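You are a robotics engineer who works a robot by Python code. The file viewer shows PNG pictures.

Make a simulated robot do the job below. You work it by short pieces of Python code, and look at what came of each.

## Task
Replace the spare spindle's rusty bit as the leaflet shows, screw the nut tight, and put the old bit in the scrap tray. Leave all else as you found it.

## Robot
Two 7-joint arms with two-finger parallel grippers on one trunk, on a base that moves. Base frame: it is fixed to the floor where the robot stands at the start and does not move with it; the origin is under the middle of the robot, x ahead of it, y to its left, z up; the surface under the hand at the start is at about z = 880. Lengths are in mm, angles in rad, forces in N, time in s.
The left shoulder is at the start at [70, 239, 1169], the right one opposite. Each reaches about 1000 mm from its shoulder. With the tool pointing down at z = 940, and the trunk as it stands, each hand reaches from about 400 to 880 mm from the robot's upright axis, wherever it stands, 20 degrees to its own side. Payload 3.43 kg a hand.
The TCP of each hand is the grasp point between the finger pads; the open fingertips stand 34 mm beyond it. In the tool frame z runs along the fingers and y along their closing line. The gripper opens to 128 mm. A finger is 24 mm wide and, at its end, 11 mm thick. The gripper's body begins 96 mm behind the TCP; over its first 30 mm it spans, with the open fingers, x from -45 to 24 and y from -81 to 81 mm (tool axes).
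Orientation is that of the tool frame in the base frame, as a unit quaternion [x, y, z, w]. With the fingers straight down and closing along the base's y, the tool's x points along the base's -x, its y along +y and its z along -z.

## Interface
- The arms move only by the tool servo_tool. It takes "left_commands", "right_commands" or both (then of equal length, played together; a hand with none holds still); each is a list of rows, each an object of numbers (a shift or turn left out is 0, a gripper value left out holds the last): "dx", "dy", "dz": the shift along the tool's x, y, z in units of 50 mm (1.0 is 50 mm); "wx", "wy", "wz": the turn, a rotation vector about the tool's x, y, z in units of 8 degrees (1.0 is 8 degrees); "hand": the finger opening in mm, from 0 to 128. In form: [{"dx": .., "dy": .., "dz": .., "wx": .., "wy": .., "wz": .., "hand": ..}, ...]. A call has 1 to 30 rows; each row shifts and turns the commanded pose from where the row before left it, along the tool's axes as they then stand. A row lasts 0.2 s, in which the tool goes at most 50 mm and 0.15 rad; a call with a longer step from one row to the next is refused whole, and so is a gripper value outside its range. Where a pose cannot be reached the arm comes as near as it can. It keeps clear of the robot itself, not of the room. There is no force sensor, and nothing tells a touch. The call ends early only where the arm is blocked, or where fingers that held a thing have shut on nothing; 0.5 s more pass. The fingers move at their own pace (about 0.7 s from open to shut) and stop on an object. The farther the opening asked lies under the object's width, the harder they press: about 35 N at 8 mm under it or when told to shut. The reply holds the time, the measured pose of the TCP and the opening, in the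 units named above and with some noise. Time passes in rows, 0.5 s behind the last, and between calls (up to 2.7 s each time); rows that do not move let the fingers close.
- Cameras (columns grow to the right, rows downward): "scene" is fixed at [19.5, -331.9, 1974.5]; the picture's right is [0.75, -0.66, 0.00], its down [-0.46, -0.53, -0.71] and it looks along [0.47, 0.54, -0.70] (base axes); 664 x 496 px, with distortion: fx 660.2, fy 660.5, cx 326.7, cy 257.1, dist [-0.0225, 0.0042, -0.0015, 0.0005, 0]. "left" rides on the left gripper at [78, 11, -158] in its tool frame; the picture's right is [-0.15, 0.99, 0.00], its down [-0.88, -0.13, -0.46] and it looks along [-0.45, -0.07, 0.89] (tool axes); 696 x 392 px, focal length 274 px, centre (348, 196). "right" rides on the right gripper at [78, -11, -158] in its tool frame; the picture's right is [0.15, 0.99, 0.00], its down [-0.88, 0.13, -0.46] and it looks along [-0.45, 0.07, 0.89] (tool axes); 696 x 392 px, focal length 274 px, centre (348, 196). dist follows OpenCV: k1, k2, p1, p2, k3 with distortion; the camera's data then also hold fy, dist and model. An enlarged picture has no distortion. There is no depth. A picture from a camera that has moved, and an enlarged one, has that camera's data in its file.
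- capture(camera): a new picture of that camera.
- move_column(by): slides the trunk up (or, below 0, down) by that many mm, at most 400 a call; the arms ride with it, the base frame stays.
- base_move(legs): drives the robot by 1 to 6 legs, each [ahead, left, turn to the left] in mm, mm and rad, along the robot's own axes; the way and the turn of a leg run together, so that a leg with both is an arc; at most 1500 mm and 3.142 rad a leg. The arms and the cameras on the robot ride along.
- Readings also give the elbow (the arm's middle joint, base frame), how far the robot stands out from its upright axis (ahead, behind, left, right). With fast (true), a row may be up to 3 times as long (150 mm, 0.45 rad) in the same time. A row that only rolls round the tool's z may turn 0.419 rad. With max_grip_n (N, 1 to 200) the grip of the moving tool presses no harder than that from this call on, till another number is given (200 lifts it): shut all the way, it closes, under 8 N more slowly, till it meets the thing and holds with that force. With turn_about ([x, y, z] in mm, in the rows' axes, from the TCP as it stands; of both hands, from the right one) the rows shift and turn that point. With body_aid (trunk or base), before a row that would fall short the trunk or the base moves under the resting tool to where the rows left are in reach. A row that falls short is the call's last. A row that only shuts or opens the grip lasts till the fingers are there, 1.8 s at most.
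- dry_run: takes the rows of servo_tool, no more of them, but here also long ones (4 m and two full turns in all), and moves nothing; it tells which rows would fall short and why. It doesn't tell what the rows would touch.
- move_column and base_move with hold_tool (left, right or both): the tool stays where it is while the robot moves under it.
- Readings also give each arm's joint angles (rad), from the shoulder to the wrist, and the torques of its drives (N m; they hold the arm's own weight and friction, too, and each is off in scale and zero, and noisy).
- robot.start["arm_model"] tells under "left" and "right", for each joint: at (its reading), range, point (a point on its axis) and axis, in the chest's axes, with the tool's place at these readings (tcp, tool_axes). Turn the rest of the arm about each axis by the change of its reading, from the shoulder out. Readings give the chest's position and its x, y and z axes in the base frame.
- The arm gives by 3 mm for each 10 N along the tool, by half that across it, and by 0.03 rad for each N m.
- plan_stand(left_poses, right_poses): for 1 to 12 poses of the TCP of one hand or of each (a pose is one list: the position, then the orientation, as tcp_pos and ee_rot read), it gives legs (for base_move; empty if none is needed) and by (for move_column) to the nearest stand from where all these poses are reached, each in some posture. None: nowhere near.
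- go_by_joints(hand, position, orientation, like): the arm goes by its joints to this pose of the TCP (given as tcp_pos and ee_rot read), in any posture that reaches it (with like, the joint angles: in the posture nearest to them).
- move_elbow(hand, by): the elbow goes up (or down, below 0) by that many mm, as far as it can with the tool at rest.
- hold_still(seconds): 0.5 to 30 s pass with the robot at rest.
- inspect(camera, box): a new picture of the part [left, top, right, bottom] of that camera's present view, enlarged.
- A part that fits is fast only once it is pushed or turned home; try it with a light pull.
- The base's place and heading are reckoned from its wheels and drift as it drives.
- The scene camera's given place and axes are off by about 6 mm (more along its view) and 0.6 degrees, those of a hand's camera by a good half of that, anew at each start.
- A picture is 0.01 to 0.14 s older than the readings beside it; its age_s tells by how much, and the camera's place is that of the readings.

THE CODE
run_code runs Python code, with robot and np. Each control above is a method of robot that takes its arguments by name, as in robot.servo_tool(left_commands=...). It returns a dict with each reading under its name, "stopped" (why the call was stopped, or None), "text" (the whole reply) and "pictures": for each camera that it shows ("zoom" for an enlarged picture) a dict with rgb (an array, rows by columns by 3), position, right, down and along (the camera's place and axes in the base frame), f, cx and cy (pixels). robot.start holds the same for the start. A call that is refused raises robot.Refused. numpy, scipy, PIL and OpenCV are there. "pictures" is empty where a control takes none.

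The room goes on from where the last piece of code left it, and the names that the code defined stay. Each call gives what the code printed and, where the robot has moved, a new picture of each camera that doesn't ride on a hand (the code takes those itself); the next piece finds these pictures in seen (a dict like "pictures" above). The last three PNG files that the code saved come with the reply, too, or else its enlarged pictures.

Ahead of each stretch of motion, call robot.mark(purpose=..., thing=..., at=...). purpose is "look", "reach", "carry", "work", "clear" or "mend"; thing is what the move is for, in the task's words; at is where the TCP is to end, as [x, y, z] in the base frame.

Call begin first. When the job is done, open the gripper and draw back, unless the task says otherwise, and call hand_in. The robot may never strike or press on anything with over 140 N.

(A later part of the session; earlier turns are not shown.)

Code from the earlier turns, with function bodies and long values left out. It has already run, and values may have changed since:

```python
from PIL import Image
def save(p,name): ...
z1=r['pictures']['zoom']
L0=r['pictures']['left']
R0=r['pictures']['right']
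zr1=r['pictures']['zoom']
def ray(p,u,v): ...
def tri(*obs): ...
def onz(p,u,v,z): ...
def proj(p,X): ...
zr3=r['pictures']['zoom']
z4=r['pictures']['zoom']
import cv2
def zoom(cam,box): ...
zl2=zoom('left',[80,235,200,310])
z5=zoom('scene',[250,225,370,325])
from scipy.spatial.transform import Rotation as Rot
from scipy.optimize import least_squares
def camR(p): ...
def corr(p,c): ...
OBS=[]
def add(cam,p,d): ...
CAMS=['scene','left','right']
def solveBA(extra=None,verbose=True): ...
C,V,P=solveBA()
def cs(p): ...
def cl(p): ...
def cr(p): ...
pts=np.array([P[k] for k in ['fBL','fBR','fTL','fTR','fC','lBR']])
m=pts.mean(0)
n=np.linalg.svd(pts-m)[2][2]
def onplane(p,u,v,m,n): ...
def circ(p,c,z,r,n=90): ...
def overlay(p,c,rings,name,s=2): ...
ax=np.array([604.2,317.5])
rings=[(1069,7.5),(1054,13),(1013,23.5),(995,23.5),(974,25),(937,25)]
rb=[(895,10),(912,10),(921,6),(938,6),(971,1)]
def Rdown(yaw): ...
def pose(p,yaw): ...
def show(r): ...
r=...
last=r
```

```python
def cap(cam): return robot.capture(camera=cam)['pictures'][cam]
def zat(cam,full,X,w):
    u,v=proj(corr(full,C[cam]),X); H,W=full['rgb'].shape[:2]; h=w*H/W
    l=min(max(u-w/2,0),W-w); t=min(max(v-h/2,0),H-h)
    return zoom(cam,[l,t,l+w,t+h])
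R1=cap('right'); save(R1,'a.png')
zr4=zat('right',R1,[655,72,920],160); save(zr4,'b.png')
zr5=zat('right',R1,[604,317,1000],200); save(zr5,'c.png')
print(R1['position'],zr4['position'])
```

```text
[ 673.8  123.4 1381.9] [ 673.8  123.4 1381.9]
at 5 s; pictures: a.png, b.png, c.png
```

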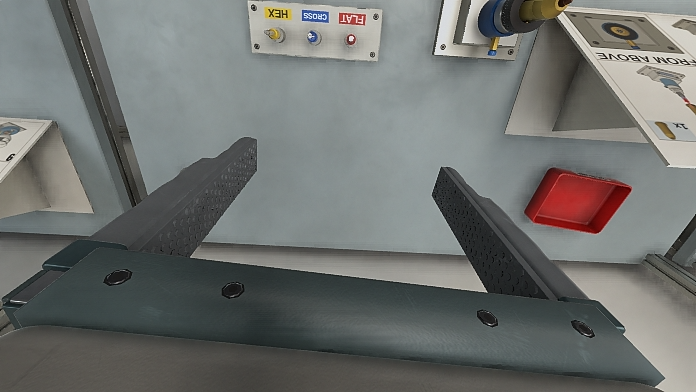

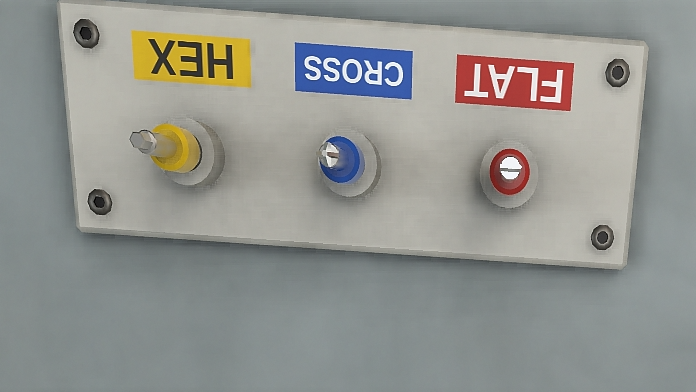

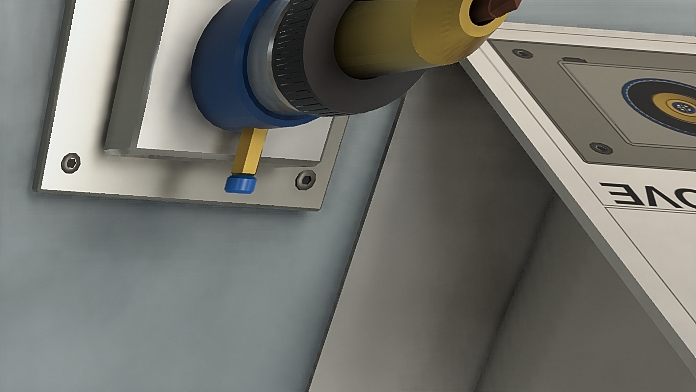

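```python
OLD={('left',)+tuple(np.round(L0['position'],1)),('right',)+tuple(np.round(R0['position'],1))}
add('right',zr4,dict(rBL=(602,237),rFL=(617,72),rBR=(99,201),rFR=(86,33),cross=(328,154)))
add('right',zr5,dict(sBR=(71,162),sBL=(305,179),fBR=(522,53),fTR=(601,148)))
def shift(p,b):
    Rz=Rot.from_euler('z',b[2]).as_matrix();q=dict(p)
    q['position']=Rz@p['position']+[b[0],b[1],0]
    for k in('right','down','along'):q[k]=Rz@p[k]
    return q
def solveBA(extra=None,verbose=True,only=None):
    names=sorted({o[2] for o in OBS}); X0=[]
    for n in names:
        ob=[(o[1],o[3],o[4]) for o in OBS if o[2]==n]
        X0.append(P[n] if n in P else tri(*ob)[0] if len(ob)>1 else onz(*ob[0],895))
    key=lambda o:(o[0],)+tuple(np.round(o[1]['position'],1))
    vps=sorted({key(o) for o in OBS if o[0]!='scene'}); nv=len(vps)
    pics={id(o[1]):o for o in OBS}
    def un(x): return {c:x[6*i:6*i+6] for i,c in enumerate(CAMS)},{v:x[21+6*i:27+6*i] for i,v in enumerate(vps)},{n:x[21+6*nv+3*i:24+6*nv+3*i] for i,n in enumerate(names)},x[18:21]
    def res(x):
        C,V,P,B=un(x);r=[];cp={}
        for i,o in pics.items():
            c=C[o[0]]+(V[key(o)] if o[0]!='scene' else 0);q=corr(o[1],c)
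            cp[i]=shift(q,B) if key(o) in OLD else q
        for cam,p,n,u,v in OBS: r+=list((proj(cp[id(p)],P[n])-[u,v])/0.8)
        r+=list(C['scene']/[5,5,8,.008,.008,.008]); r+=list(B/[3,3,.004])
        for c in ('left','right'): r+=list(C[c]/[2.2,2.2,3.5,.004,.004,.004])
        for v in vps: r+=list(V[v]/[.4,.4,.4,.0012,.0012,.0012])
        for g in (['rBL','rFL','rBR','rFR'],['sFL','sFR','sBR','sBL'],['cross','hex','flat']):
            z=np.array([P[k][2] for k in g]); r+=list((z-z.mean())/0.2)
        r+=list((P['sFL']+P['sBR']-P['sFR']-P['sBL'])/0.1)
        r+=list((P['rFL']+P['rBR']-P['rFR']-P['rBL'])/0.1)
        if extra: r+=list(extra(C,P))
        return np.array(r)
    s=least_squares(res,np.r_[np.zeros(21+6*nv),np.ravel(X0)],x_scale='jac')
    C2,V2,P2,B=un(s.x); cov=np.linalg.pinv(s.jac.T@s.jac); sC,sV,sP,sB=un(np.sqrt(np.diag(cov)))
    if verbose:
        print('cost',round(s.cost,1),'rms px',np.sqrt(np.mean(s.fun[:2*len(OBS)]**2)).round(2),'base',B.round(4))
        for c in CAMS: print(c,C2[c][:3].round(1),C2[c][3:].round(4),'+-',sC[c].round(4))
        for n in (only or names): print(n,P2[n].round(1),sP[n].round(1))
        for i,o in enumerate(OBS):
            e=s.fun[2*i:2*i+2]
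            if np.hypot(*e)>2.5: print('big',key(o),o[2],e.round(1))
        print('axis',np.mean([P2[k] for k in ['sFL','sFR','sBR','sBL']],0).round(2))
    return C2,V2,P2
C,V,P=solveBA(only=['tip','cross','sFL','rFL'])

CMD={'left':[np.array(last['left_tcp_pos'],float),Rot.from_quat(last['left_ee_rot'])],'right':[np.array(last['right_tcp_pos'],float),Rot.from_quat(last['right_ee_rot'])]}
LOG=[]
def rows_from(h,poses):
    p,R=CMD[h];rows=[]
    for q,Q,g in poses:
        d=R.inv().apply(np.array(q,float)-p)/50;w=(R.inv()*Q).as_rotvec()/np.radians(8)
        d[np.abs(d)<1e-7]=0;w[np.abs(w)<1e-7]=0
        row=dict(dx=d[0],dy=d[1],dz=d[2],wx=w[0],wy=w[1],wz=w[2]);row={k:float(v) for k,v in row.items() if v!=0}
        if g is not None: row['hand']=float(g)
        if not row: row={'dx':0.0}
        rows.append(row);p,R=np.array(q,float),Q
    return rows
def play(left=None,right=None,dry=False,**kw):
    global last
    a={}
    if left and right:
        n=max(len(left),len(right))
        left=left+[(left[-1][0],left[-1][1],None)]*(n-len(left));right=right+[(right[-1][0],right[-1][1],None)]*(n-len(right))
    if left:a['left_commands']=rows_from('left',left)
    if right:a['right_commands']=rows_from('right',right)
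    if dry: return robot.dry_run(**a)['text']
    r=robot.servo_tool(**a,**kw);last=r
    for h,ps in(('left',left),('right',right)):
        if ps:
            CMD[h]=[np.array(ps[-1][0],float),ps[-1][1]]
            e=np.array(r[h+'_tcp_pos'])-CMD[h][0];er=(Rot.from_quat(r[h+'_ee_rot'])*CMD[h][1].inv()).as_rotvec()
            LOG.append((h,CMD[h][0].copy(),CMD[h][1],r))
            print(h,'t',r['clock'],'tcp',r[h+'_tcp_pos'],'err',e.round(1),'roterr',er.round(3),'gap',r[h+'_finger_gap'],'\n   q',r[h+'_joint angles'],'tau',r[h+'_joint torques'],'elbow',r[h+'_elbow'])
    if r['stopped']: print('STOPPED',r['stopped'],'\n',r['text'])
    return r
def ease(n,k=0.25):
    # trapezoid profile, fractions of the way after each of n rows
    t=(np.arange(n)+.5)/n; v=np.minimum(1,np.minimum(t,1-t)/k+0.15); s=np.cumsum(v); return s/s[-1]
def bez(pts,s):
    pts=[np.array(p,float) for p in pts]
    def f(t):
        q=pts
        while len(q)>1:q=[a+(b-a)*t for a,b in zip(q,q[1:])]
        return q[0]
    T=np.linspace(0,1,200);Q=np.array([f(t) for t in T]);L=np.r_[0,np.cumsum(np.linalg.norm(np.diff(Q,axis=0),axis=1))]
    if L[-1]<1e-9: return [pts[0]]*len(s)
    return [f(np.interp(x*L[-1],L,T)) for x in s]
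ax=np.mean([P[k] for k in ['sFL','sFR','sBR','sBL']],0)[:2]
yaw0=-3.7
s=ease(28,0.1)
path=[(p,Rdown(yaw0*x),128-58*min(1,x*1.5)) for p,x in zip(bez([CMD['right'][0],[ax[0]+20,ax[1]-25,1200],[ax[0],ax[1],1135]],s),s)]
t=play(right=path,dry=True);print(t)
if t.startswith('every'):
    robot.mark(purpose="reach",thing="nut",at=[float(ax[0]),float(ax[1]),1032.])
    r=play(right=path)
    R2=cap('right');save(R2,'a.png');print(R2['position'],list(r['pictures']))
```

```text
cost 16.9 rms px 0.44 base [-0.343   0.0365 -0.0002]
scene [-1.6 -4.3 -5. ] [ 0.0039 -0.0066  0.0049] +- [3.7867 3.2208 5.0125 0.0024 0.003  0.0028]
left [-1.1 -0.8 -1.5] [ 0.0051 -0.0058  0.0034] +- [1.9999 1.8457 2.5707 0.003  0.0027 0.0025]
right [0.4 0.6 3.7] [-0.0056  0.0019 -0.0032] +- [1.8853 1.7348 2.5324 0.0027 0.0023 0.0025]
tip [ 602.3  315.6 1081.1] [2.2 2.1 3. ]
cross [663.2  72.2 971. ] [2.3 2.2 3.1]
sFL [560.5 366.8 899.2] [2.3 1.9 3.4]
rFL [621.9 158.5 894.8] [2.3 2.1 3.4]
axis [602.93 317.34 899.24]
every row is in reach
right t 12.0 tcp [602.4, 316.3, 1135.9] err [-0.5 -1.   0.9] roterr [ 0.001 -0.002  0.007] gap 71.0 
   q [1.885, -0.122, -1.744, 1.681, -1.281, 1.333, 2.293] tau [25.28, 10.5, 8.96, -4.49, -0.02, -0.07, -0.17] elbow [624.6, -16.5, 1442.5]
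[ 672.5  285.2 1291.6] []
at 12 s; pictures: scene, a.png
```

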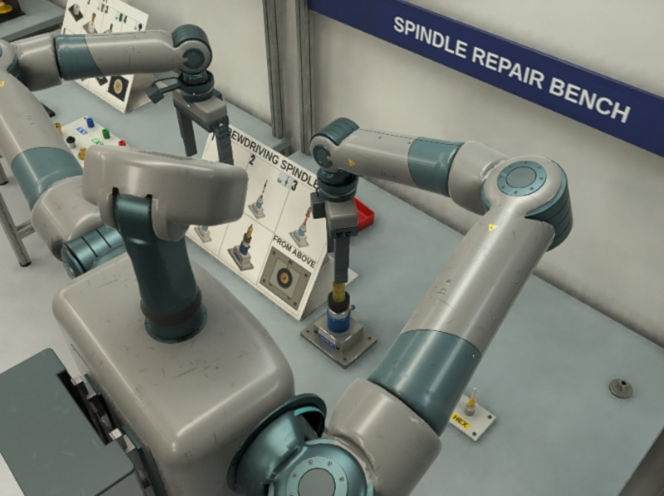

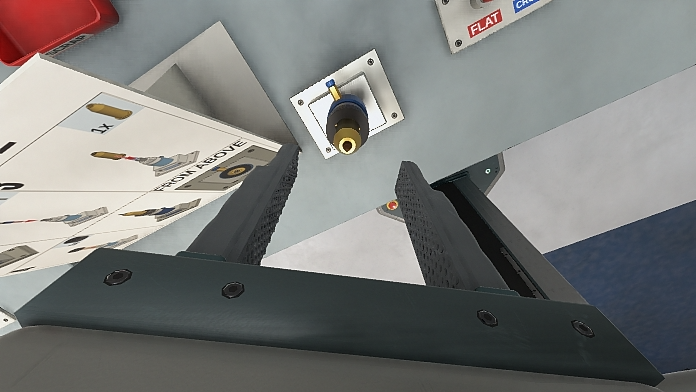

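```python
zr6=zoom('right',[240,42,453,162]); save(zr6,'a.png')
zr7=zoom('right',[420,0,536,65]); save(zr7,'b.png')
z6=zoom('scene',[280,220,400,310]); save(z6,'c.png')
for k in ['sFL','sFR','sBR','sBL','tip','lBR']: print(k,proj(cr(zr6),P[k]).round(1))
for k in ['rFL','rBL']: print(k,proj(cr(zr7),P[k]).round(1))
```

```text
sFL [283.4 369.1]
sFR [497.7 257.8]
sBR [419.8  85.3]
sBL [192.7 216.2]
tip [349.4 383.1]
lBR [200.5 376.6]
rFL [214.1 297.2]
rBL [136.3  44.9]
at 12 s; pictures: a.png, b.png, c.png
```

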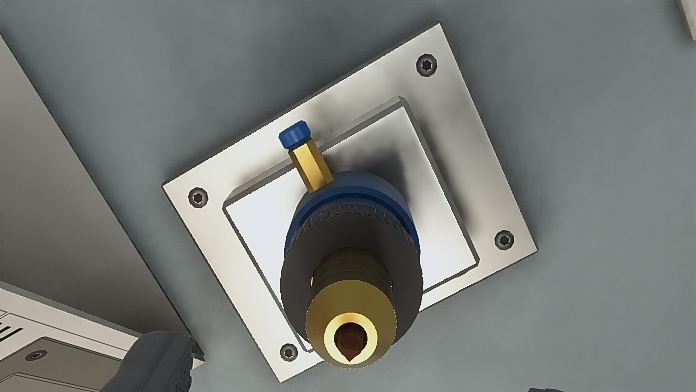

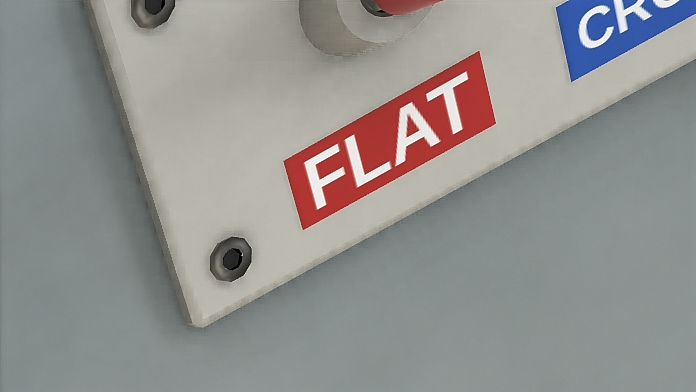

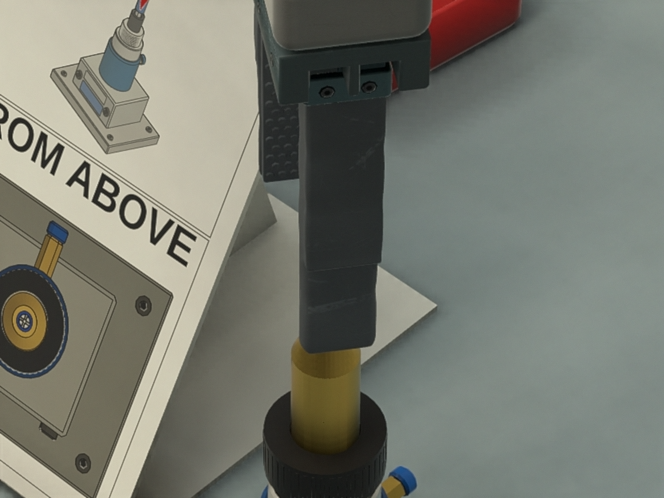

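```python
add('right',zr6,dict(sFL=(288.5,352.5),sFR=(504,239.5),sBR=(427,65),sBL=(198,197.5),slv=(351,338)))
add('right',zr7,dict(rFL=(232,258),rBL=(154,3)))
add('scene',z4,dict(slv=(323,80)));add('right',zr1,dict(slv=(529,287)))
def ex(C,P): return (P['slv'][:2]-np.mean([P[k] for k in ['sFL','sFR','sBR','sBL']],0)[:2])/0.4
C,V,P=solveBA(ex,only=['tip','slv','cross','sFL','rFL'])
def toolpts(h,pts,pose=None):
    p,R=pose or CMD[h]; return p+R.apply(np.array(pts,float))
def dots(p,X,name,s=2):
    im=cv2.resize(np.ascontiguousarray(p['rgb']),None,fx=s,fy=s,interpolation=cv2.INTER_CUBIC)
    for x in X:
        q=proj(p,x)
        if np.all(np.abs(q)<5000): cv2.circle(im,(int(round((q[0]+.25)*s)),int(round((q[1]+.25)*s))),1,(0,255,0),-1)
    Image.fromarray(im).save(name)
def fing(g):
    o=[]
    for sg in(-1,1):
        for t in np.linspace(0,1,9):
            o+=[(-12+24*t,sg*g/2,34),(-12+24*t,sg*(g/2+11),34),(12,sg*(g/2+11*t),34),(-12,sg*(g/2+11*t),34),(12,sg*g/2,34-30*t),(-12,sg*g/2,34-30*t)]
    return o
zr8=zoom('right',[250,110,450,223])
dots(cr(zr8),toolpts('right',fing(71)),'a.png'); dots(cs(z6),toolpts('right',fing(71)),'b.png')
```

```text
cost 21.4 rms px 0.46 base [-0.8703 -0.2892 -0.0008]
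scene [-1.8 -5.3 -8.4] [ 0.0026 -0.0041  0.0038] +- [2.7952 2.8489 4.     0.002  0.0022 0.0021]
left [-0.9 -0.3  0.4] [ 0.0038 -0.0051  0.0025] +- [1.7268 1.7072 2.3108 0.0028 0.0024 0.0024]
right [-1.4  2.   5.2] [-0.0083  0.0003 -0.0044] +- [0.7885 1.1207 2.0134 0.0013 0.0017 0.0023]
tip [ 605.2  314.4 1078.8] [0.7 1.1 2.6]
slv [ 606.4  315.9 1064.3] [0.6 0.7 2.5]
cross [666.6  69.8 968.4] [0.6 0.6 2.6]
sFL [563.7 365.6 895.8] [0.7 0.8 2.8]
rFL [625.4 156.3 891.7] [0.5 0.5 2.8]
axis [606.35 315.91 895.8 ]
at 12 s; pictures: a.png, b.png
```

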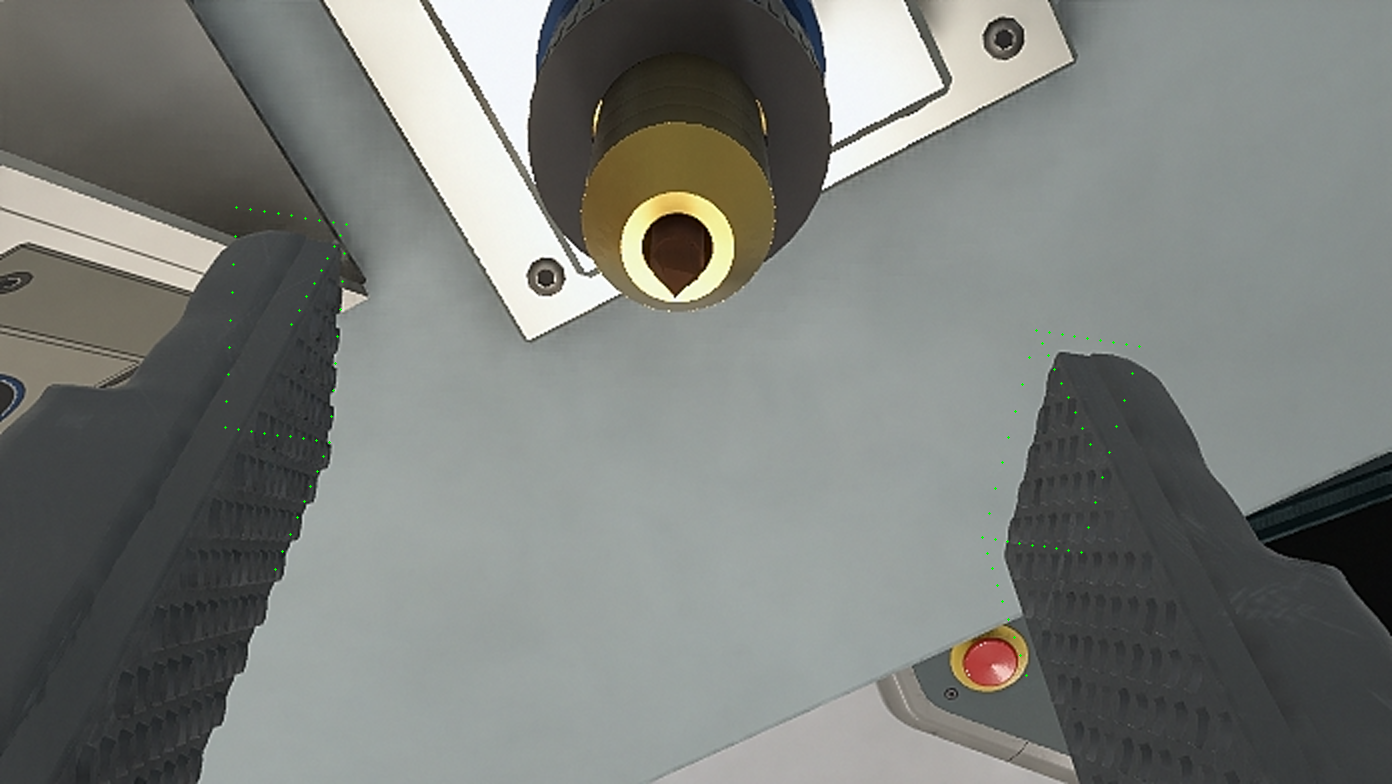

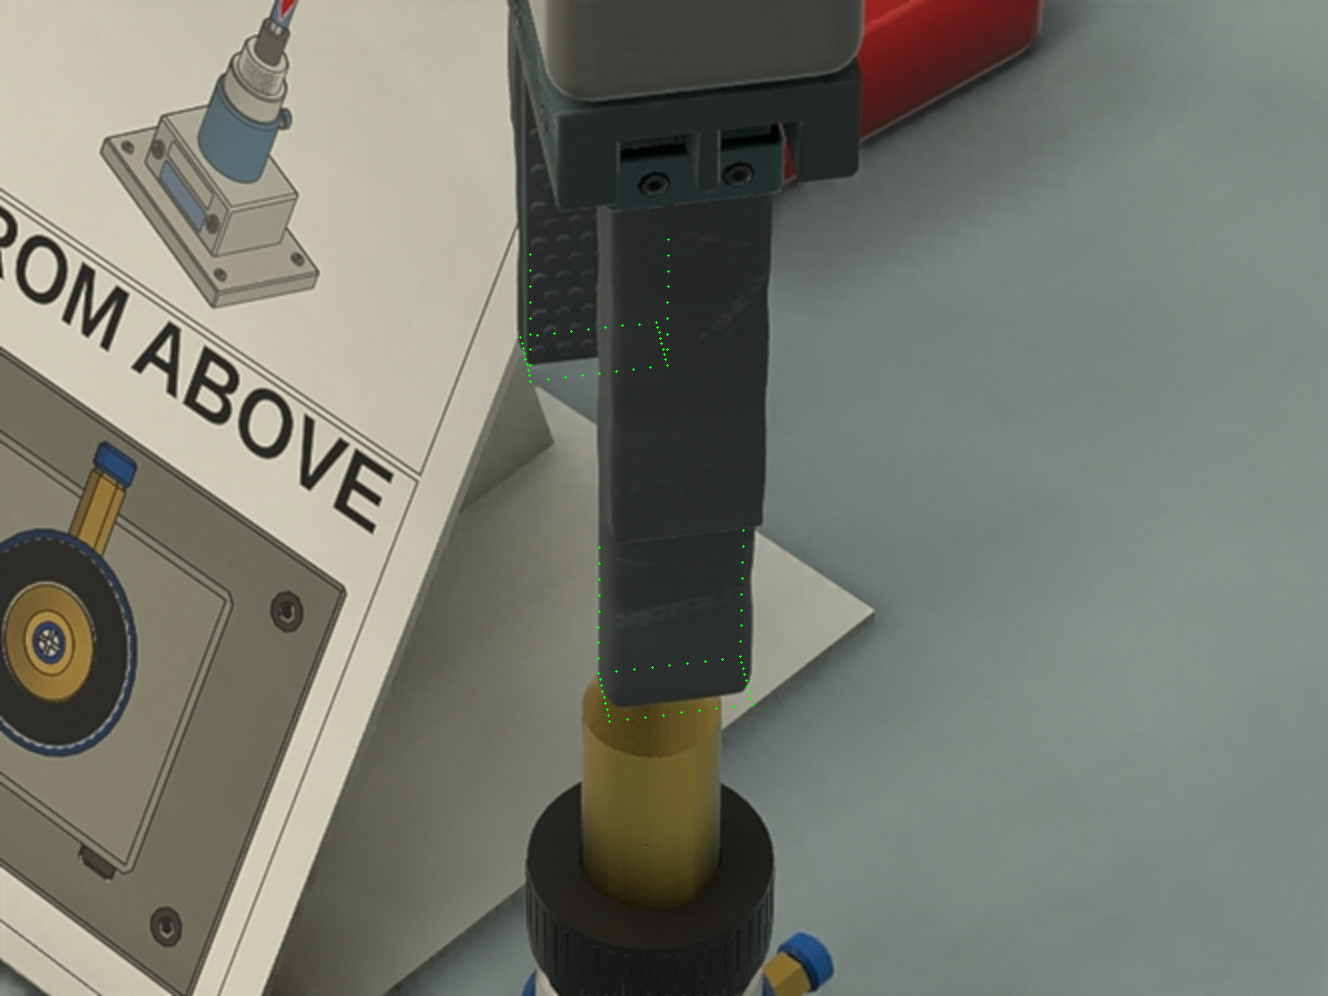

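```python
ax=np.array([606.35,315.9])
def line(h,p1,y0,y1,n,g=None,via=(),k=0.25):
    s=ease(n,k); ps=bez([CMD[h][0],*via,p1],s)
    gs=[None]*n if g is None else ([g]*n if np.isscalar(g) else [g[0]+(g[1]-g[0])*x for x in s])
    return [(p,Rdown(y0+(y1-y0)*x),gg) for p,x,gg in zip(ps,s,gs)]
r=play(right=line('right',[*ax,1027.5],-3.7,-4.0,6,g=58,via=[[*ax,1110]]))
yaw=-4.0
R3=cap('right');print(R3['position'])
zr9=zoom('right',[220,40,480,187]); save(zr9,'a.png')
z7=zoom('scene',[295,265,385,333]); dots(cs(z7),toolpts('right',fing(r['right_finger_gap'])),'b.png')
for k in ['sFL','sFR','sBR','sBL','slv']: print(k,proj(cr(zr9),P[k]).round(1))
```

```text
right t 13.7 tcp [605.5, 315.3, 1026.5] err [-0.9 -0.6 -1. ] roterr [-0.001  0.003  0.004] gap 58.1 
   q [1.759, -0.159, -1.906, 1.672, -1.414, 1.192, 2.625] tau [24.93, 8.41, 8.38, -3.55, -0.11, -0.12, -0.16] elbow [632.9, -1.3, 1382.2]
[ 664.5  264.8 1184.7]
sFL [319.4 392.2]
sFR [510.8 214.8]
sBR [372.6  59.9]
sBL [181.6 271.1]
slv [343.3 472.9]
at 14 s; pictures: scene, a.png, b.png
```

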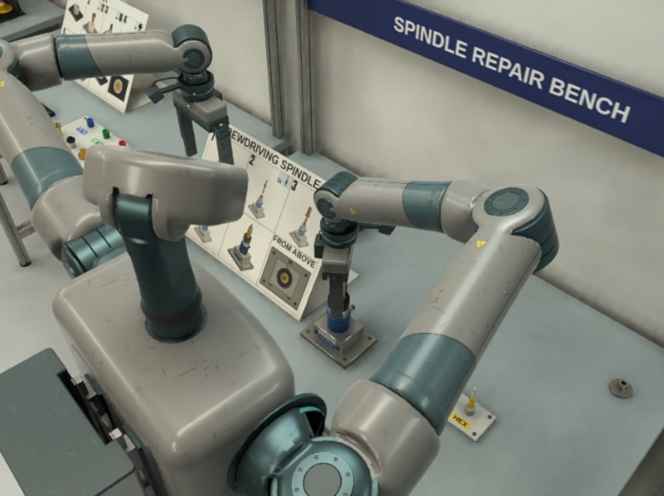

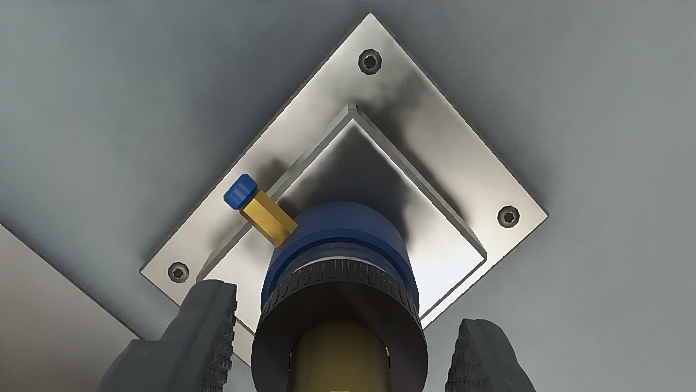

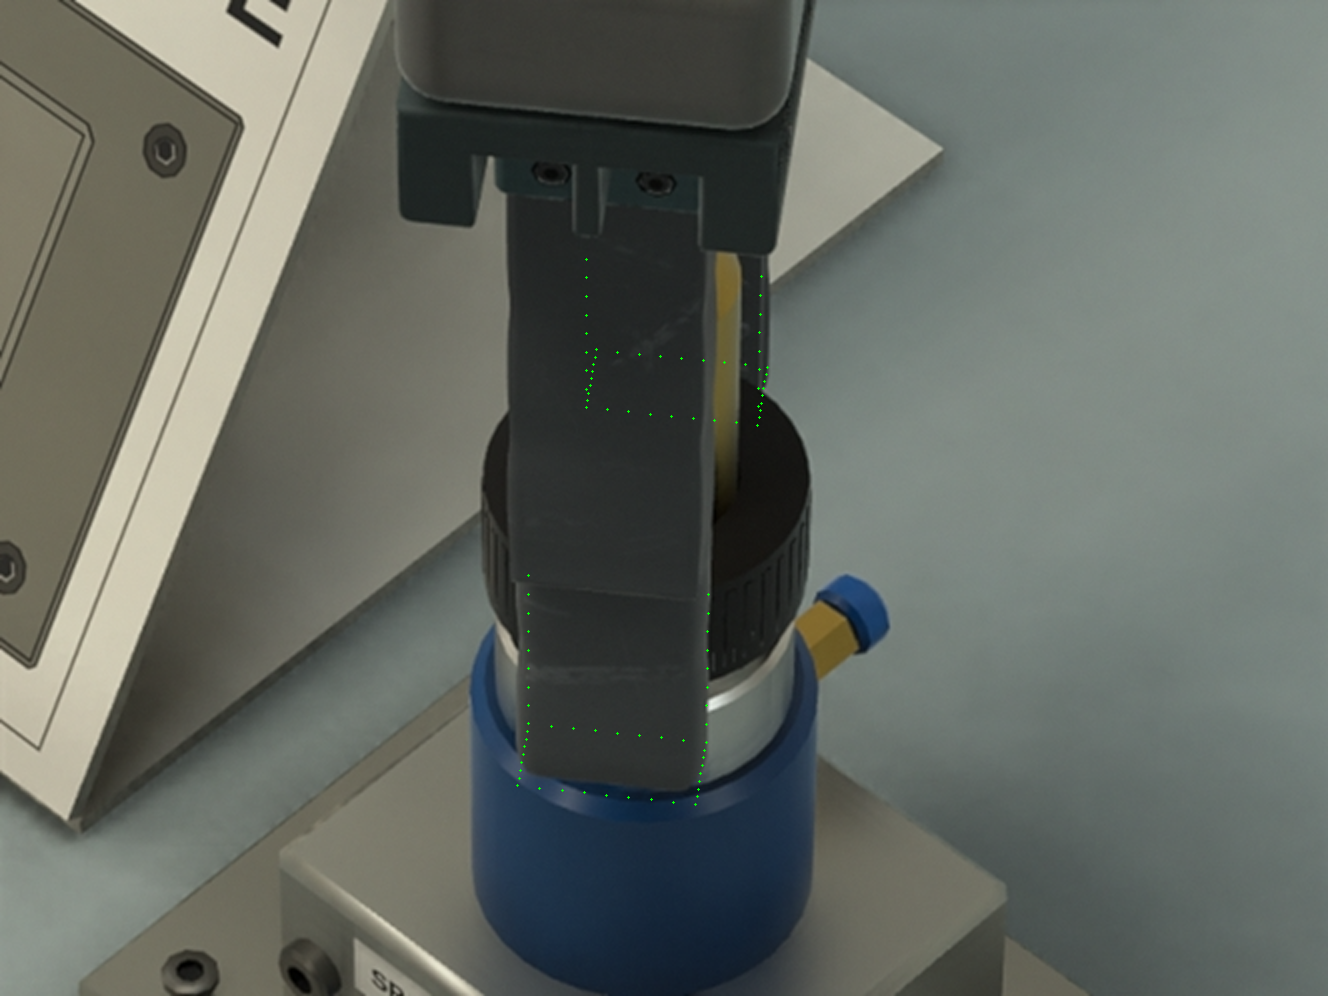

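```python
add('right',zr9,dict(sFR=(508.5,216.5),sBR=(370,61.5),sBL=(178,272.5)))
CMD['right'][0]=CMD['right'][0]+[-0.9,-0.5,-0.5]
robot.mark(purpose="work",thing="nut (unscrew)",at=[606.3,315.9,1028.])
z0=1027.0
path=[(np.array([*ax,z0]),Rdown(yaw),46),(np.array([*ax,z0]),Rdown(yaw),30)]
y=yaw
for d in [0.08,0.2,0.35,0.4,0.4,0.4,0.2]:
    y+=d; path.append((np.array([*ax,z0+(y+4)*2.5/6.283]),Rdown(y),None))
r=play(right=path); yaw=y
R4=cap('right');print(R4['position'],yaw)
zr10=zoom('right',[220,40,480,187]); save(zr10,'a.png')
z8=zoom('scene',[295,265,385,333]); save(z8,'b.png')
for k in ['sFL','sFR','sBR','sBL','slv']: print(k,proj(cr(zr10),P[k]).round(1))
```

```text
right t 16.1 tcp [607.3, 314.7, 1026.8] err [ 0.9 -1.2 -1. ] roterr [-0.002 -0.001  0.005] gap 43.3 
   q [1.686, -0.138, -1.831, 1.672, -1.487, 1.285, 0.609] tau [27.17, 7.43, 9.4, -2.74, 0.12, 0.39, -0.23] elbow [637.7, -11.9, 1358.7]
[ 624.9  392.7 1183.8] -1.97
sFL [201.7 146.9]
sFR [303.4 393.1]
sBR [475.2 339.2]
sBL [400.1  72.2]
slv [352.6 483.8]
at 16 s; pictures: scene, a.png, b.png
```

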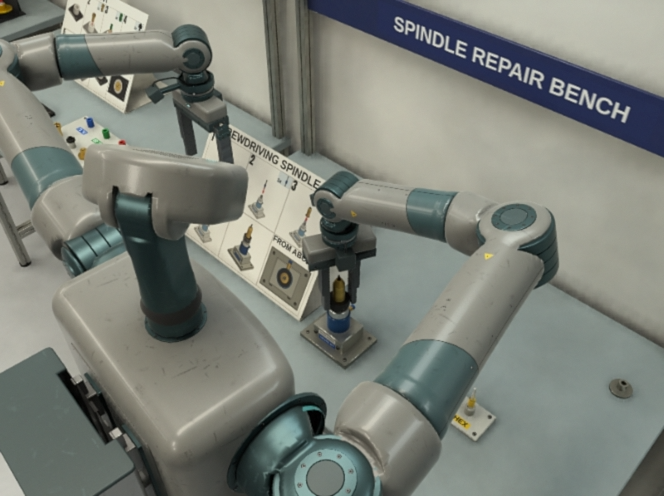

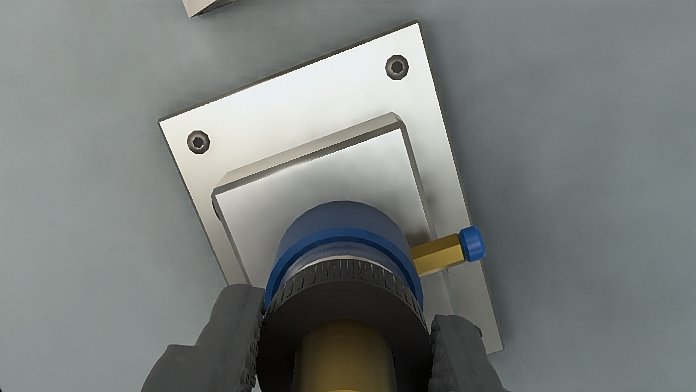

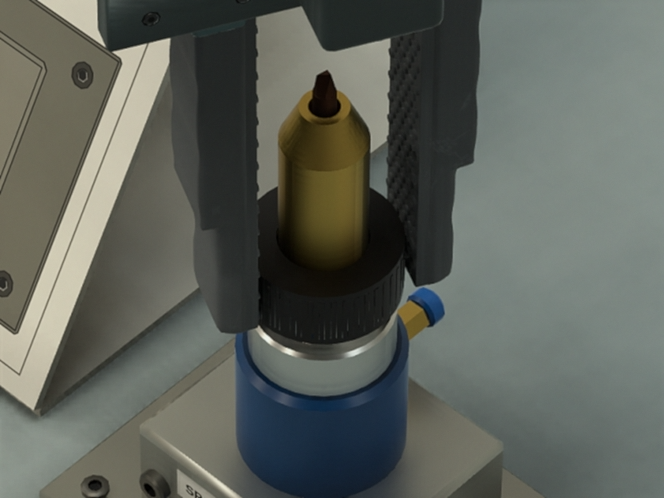

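```python
add('right',zr10,dict(sFL=(198,142),sBL=(397,67.5)))
path=[];y=yaw
for i,d in enumerate([0.2,0.4,0.41,0.41,0.41,0.41,0.41,0.41,0.25]):
    y+=d; path.append((np.array([*ax,z0+(y+4)*2.5/6.283+1.5*(i+1)/9]),Rdown(y),None))
r=play(right=path); yaw=y
R5=cap('right');print(R5['position'],yaw,CMD['right'][0])
zr11=zoom('right',[220,40,480,187]); save(zr11,'a.png')
z9=zoom('scene',[295,265,385,333])
def canon(p,ref):
    s=ref['f']/p['f'];M=np.array([[s,0,ref['cx']-s*p['cx']+(s-1)*.5],[0,s,ref['cy']-s*p['cy']+(s-1)*.5]])
    return cv2.warpAffine(np.ascontiguousarray(p['rgb']),M,ref['rgb'].shape[1::-1],flags=cv2.INTER_CUBIC)
def strip(ps,ref,box,name,s=2):
    im=np.hstack([canon(p,ref)[box[1]:box[3],box[0]:box[2]] for p in ps])
    Image.fromarray(cv2.resize(im,None,fx=s,fy=s,interpolation=cv2.INTER_CUBIC)).save(name)
strip([z4,z8,z9],z8,[210,40,440,440],'b.png')
for k in ['sFL','sFR','sBR','sBL','slv']: print(k,proj(cr(zr11),P[k]).round(1))
```

```text
right t 18.5 tcp [605.1, 315.8, 1029.4] err [-1.2 -0.1 -1.2] roterr [ 0.002  0.001 -0.002] gap 43.3 
   q [1.621, -0.122, -1.761, 1.67, -1.541, 1.367, -2.697] tau [27.84, 7.89, 11.14, -2.36, 0.1, 0.22, -0.24] elbow [643.2, -19.0, 1332.3]
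[ 598.4  237.6 1186.7] 1.3399999999999996 [ 606.35        315.9        1030.62478116]
sFL [451.  354.2]
sFR [421.2  82.9]
sBR [214.1 121. ]
sBL [275.2 381.4]
slv [340.5 473.8]
at 19 s; pictures: scene, a.png, b.png
```

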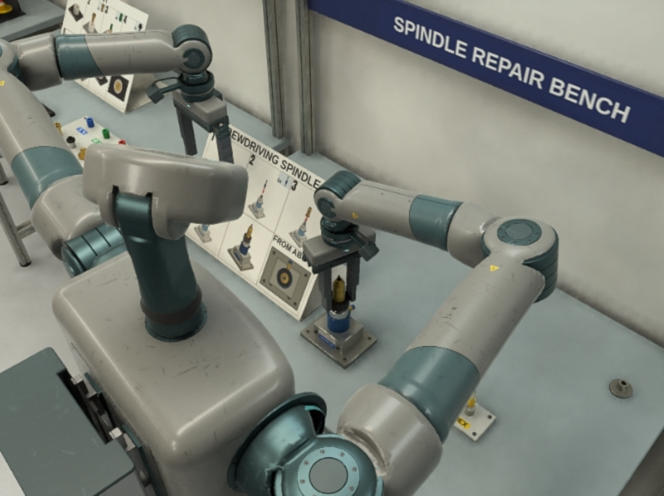

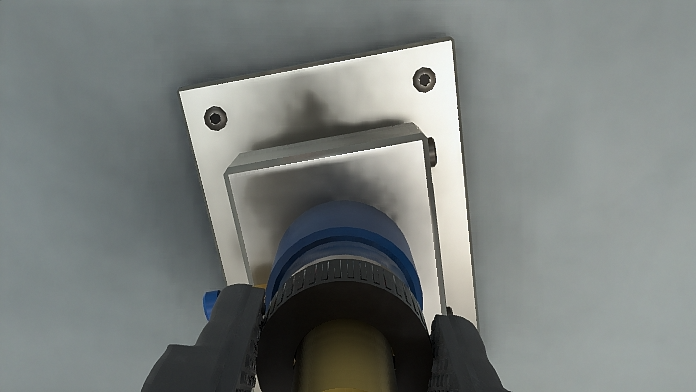

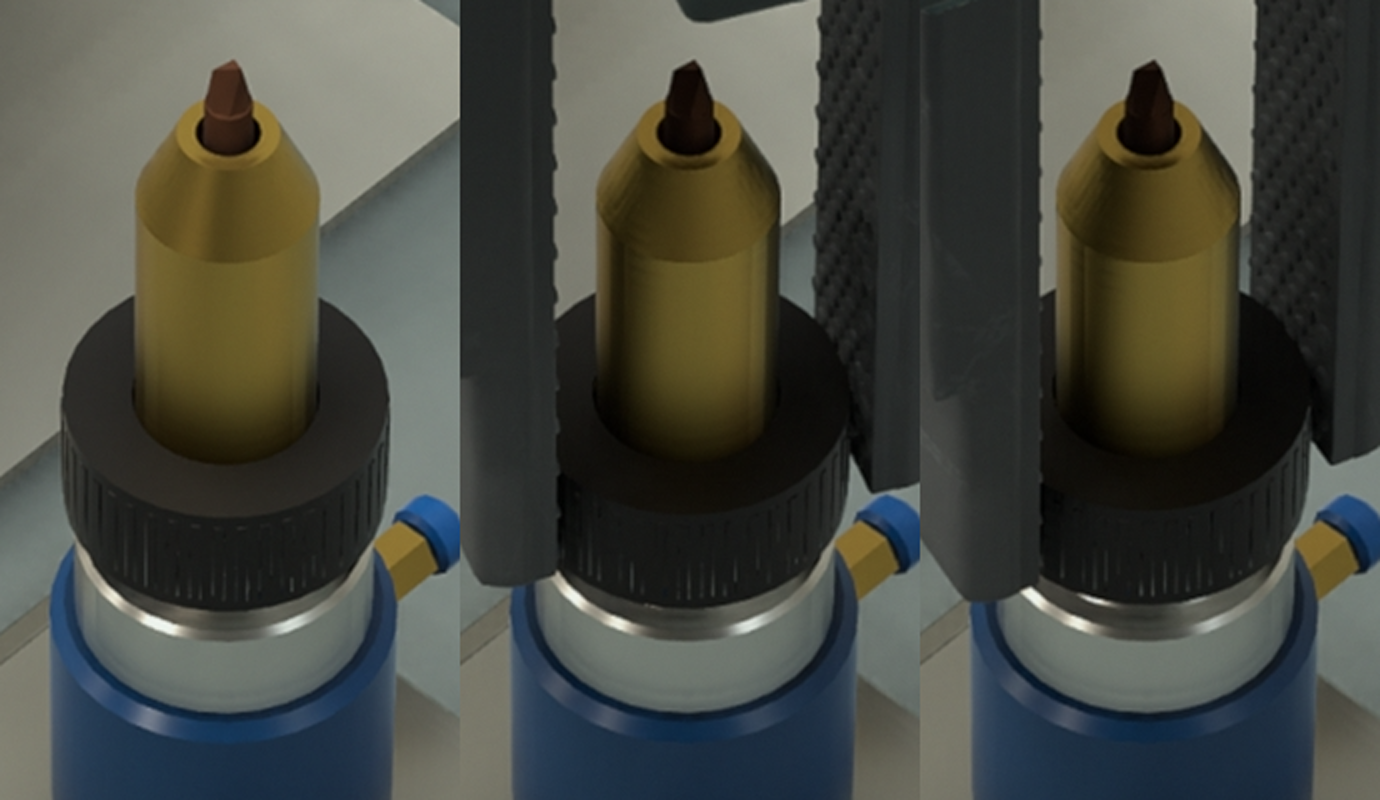

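```python
add('right',zr11,dict(sFR=(424.5,79.5),sBR=(216,118.5)))
PITCH=2.0
def steps(total,mx=0.41):
    n=int(np.ceil(abs(total)/mx+0.999)); w=np.ones(n); w[0]=w[-1]=0.5; return np.cumsum(w)/w.sum()
def roll(y0,y1,za,zb,mx=0.41,xy=None):
    xy=ax if xy is None else xy
    return [(np.array([*xy,za+(zb-za)*s]),Rdown(y0+(y1-y0)*s),None) for s in steps(y1-y0,mx)]
z1_=z0+1.7
path=[(np.array([*ax,z1_]),Rdown(yaw),None),(np.array([*ax,z1_]),Rdown(yaw),54)]+roll(yaw,-4.0,z1_,z1_)+[(np.array([*ax,z1_]),Rdown(-4.0),None),(np.array([*ax,z1_]),Rdown(-4.0),30)]+roll(-4.0,-1.9,z1_,z1_+2.1/6.283*PITCH+2.0)
print(len(path))
r=play(right=path); yaw=-1.9
R6=cap('right');print(R6['position'],yaw,CMD['right'][0])
zr12=zoom('right',[220,40,480,187]); save(zr12,'a.png')
z10=zoom('scene',[295,265,385,333])
strip([z4,z9,z10],z8,[210,40,440,440],'b.png')
for k in ['sFL','sFR','sBR','sBL','slv']: print(k,proj(cr(zr12),P[k]).round(1))
```

```text
26
right t 25.0 tcp [606.1, 315.0, 1028.9] err [-0.2 -0.9 -2.5] roterr [-0.    -0.003  0.003] gap 43.6 
   q [1.674, -0.134, -1.813, 1.674, -1.499, 1.306, 0.543] tau [28.03, 8.34, 11.05, -3.47, 0.15, 0.67, -0.24] elbow [637.8, -12.5, 1353.2]
[ 618.9  395.  1185.7] -1.9 [ 606.35        315.9        1031.36847048]
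sFL [210.7 138.3]
sFR [294.4 390.1]
sBR [467.8 347.7]
sBL [413.   79.5]
slv [355.5 482.7]
at 25 s; pictures: scene, a.png, b.png
```

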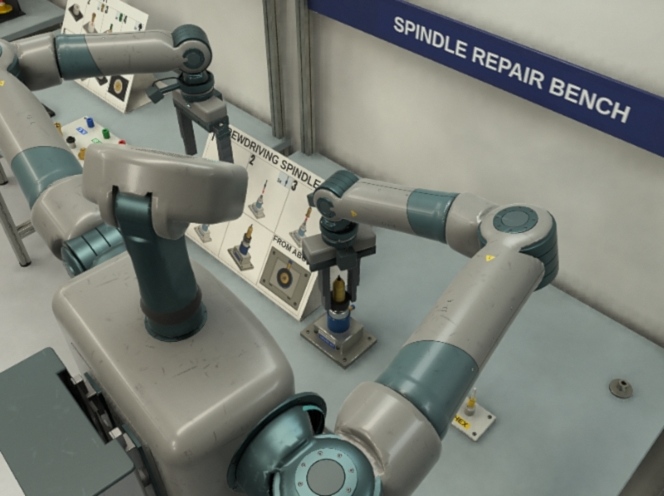

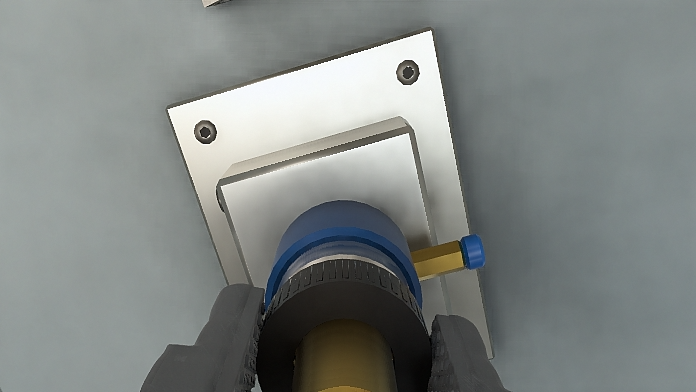

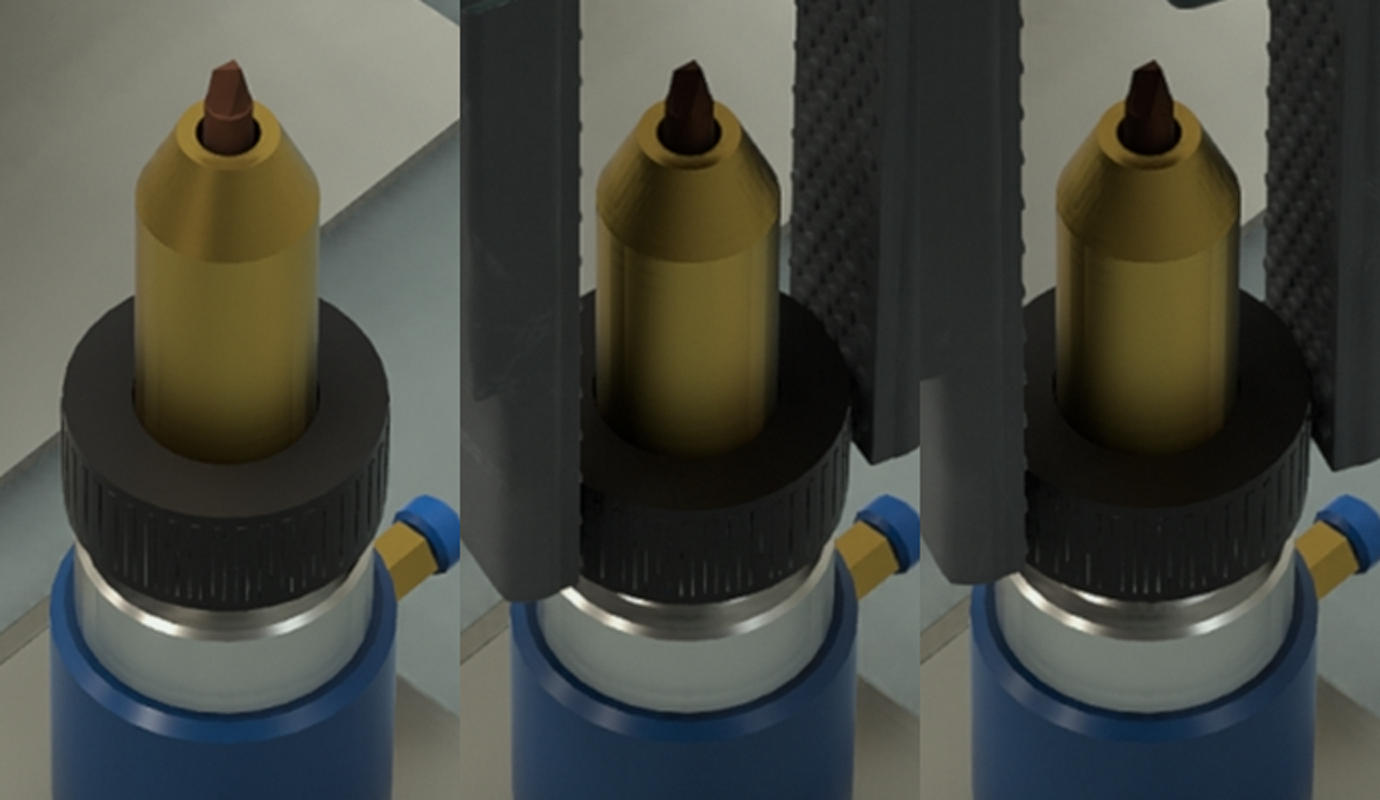

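```python
add('right',zr12,dict(sFL=(205.5,131.5),sBL=(408,72)))
r=play(right=roll(yaw,1.34,CMD['right'][0][2],z1_+1.7+2.2)); yaw=1.34
R7=cap('right');print(R7['position'],yaw,CMD['right'][0])
zr13=zoom('right',[220,40,480,187]); save(zr13,'a.png')
z11=zoom('scene',[295,265,385,333])
strip([z4,z9,z11],z8,[210,40,440,440],'b.png')
```

```text
right t 27.4 tcp [606.7, 315.5, 1031.9] err [ 0.4 -0.4 -0.7] roterr [0.002 0.004 0.003] gap 43.6 
   q [1.614, -0.122, -1.759, 1.667, -1.546, 1.37, -2.7] tau [30.06, 7.23, 12.92, -3.7, -0.6, -0.05, -0.25] elbow [640.6, -17.9, 1334.1]
[ 600.9  238.1 1188.3] 1.34 [ 606.35  315.9  1032.6 ]
at 27 s; pictures: scene, a.png, b.png
```

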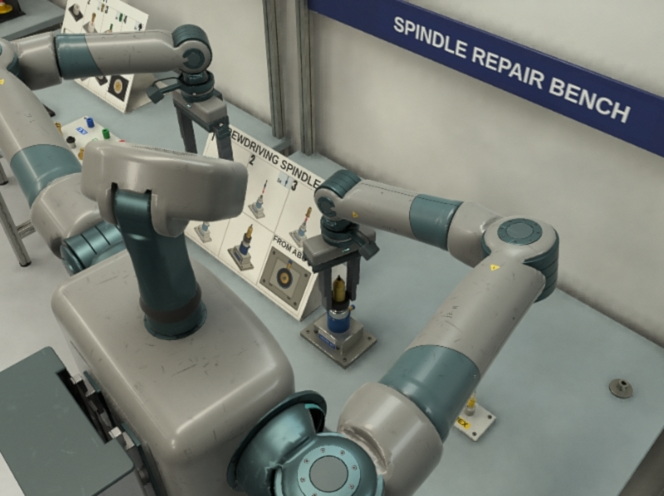

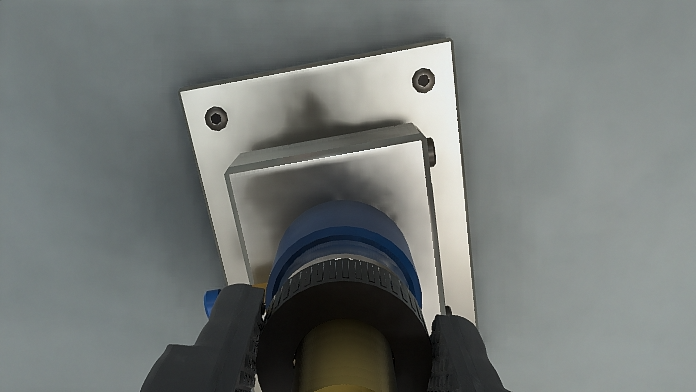

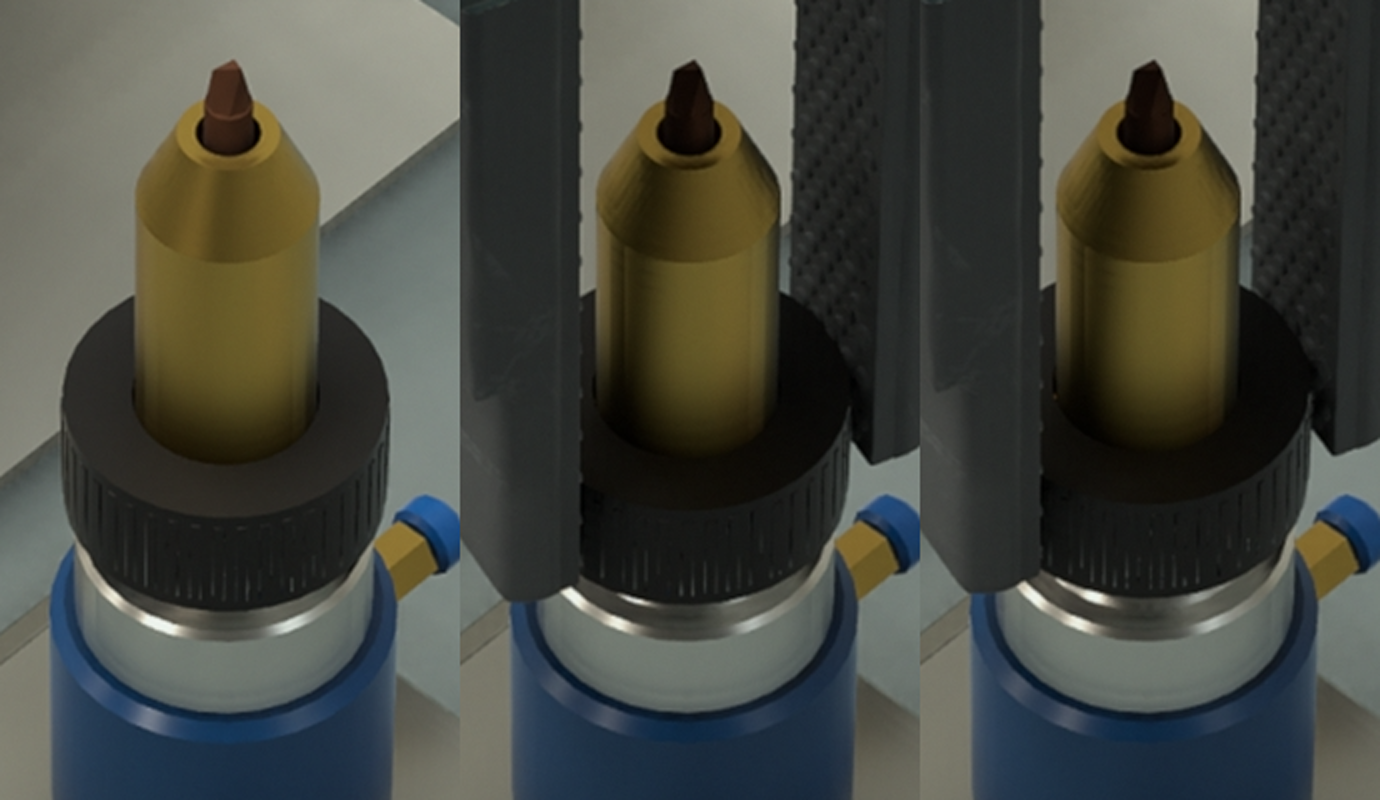

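```python
add('right',zr13,dict(sFR=(423.5,80.5),sBR=(216.5,118.5)))
def edge_rows(p,col=(315,331),rows=(300,365)):
    g=canon(p,z8).astype(float).mean(2)[rows[0]:rows[1],col[0]:col[1]].mean(1)
    i=np.argmax(g>48); return rows[0]+i-(g[i]-48)/(g[i]-g[i-1])
print([round(edge_rows(p,rows=(325,365)),2) for p in (z4,z8,z9,z10,z11)])
r=play(right=[(np.array([*ax,1034.3]),Rdown(yaw),None),(np.array([*ax,1036.0]),Rdown(yaw),None)])
z12=zoom('scene',[295,265,385,333]);print(edge_rows(z12,rows=(315,365)))
strip([z4,z11,z12],z8,[210,40,440,440],'b.png')
```

```text
[np.float64(345.56), np.float64(344.42), np.float64(342.63), np.float64(341.3), np.float64(338.99)]
right t 28.0 tcp [606.7, 315.6, 1032.0] err [ 0.4 -0.3 -4. ] roterr [-0.001  0.004  0.005] gap 43.6 
   q [1.614, -0.122, -1.759, 1.667, -1.545, 1.372, -2.702] tau [33.0, 7.86, 15.09, -3.53, -0.5, 0.06, -0.24] elbow [640.6, -17.9, 1334.1]
338.9756613756614
at 28 s; pictures: scene, b.png
```

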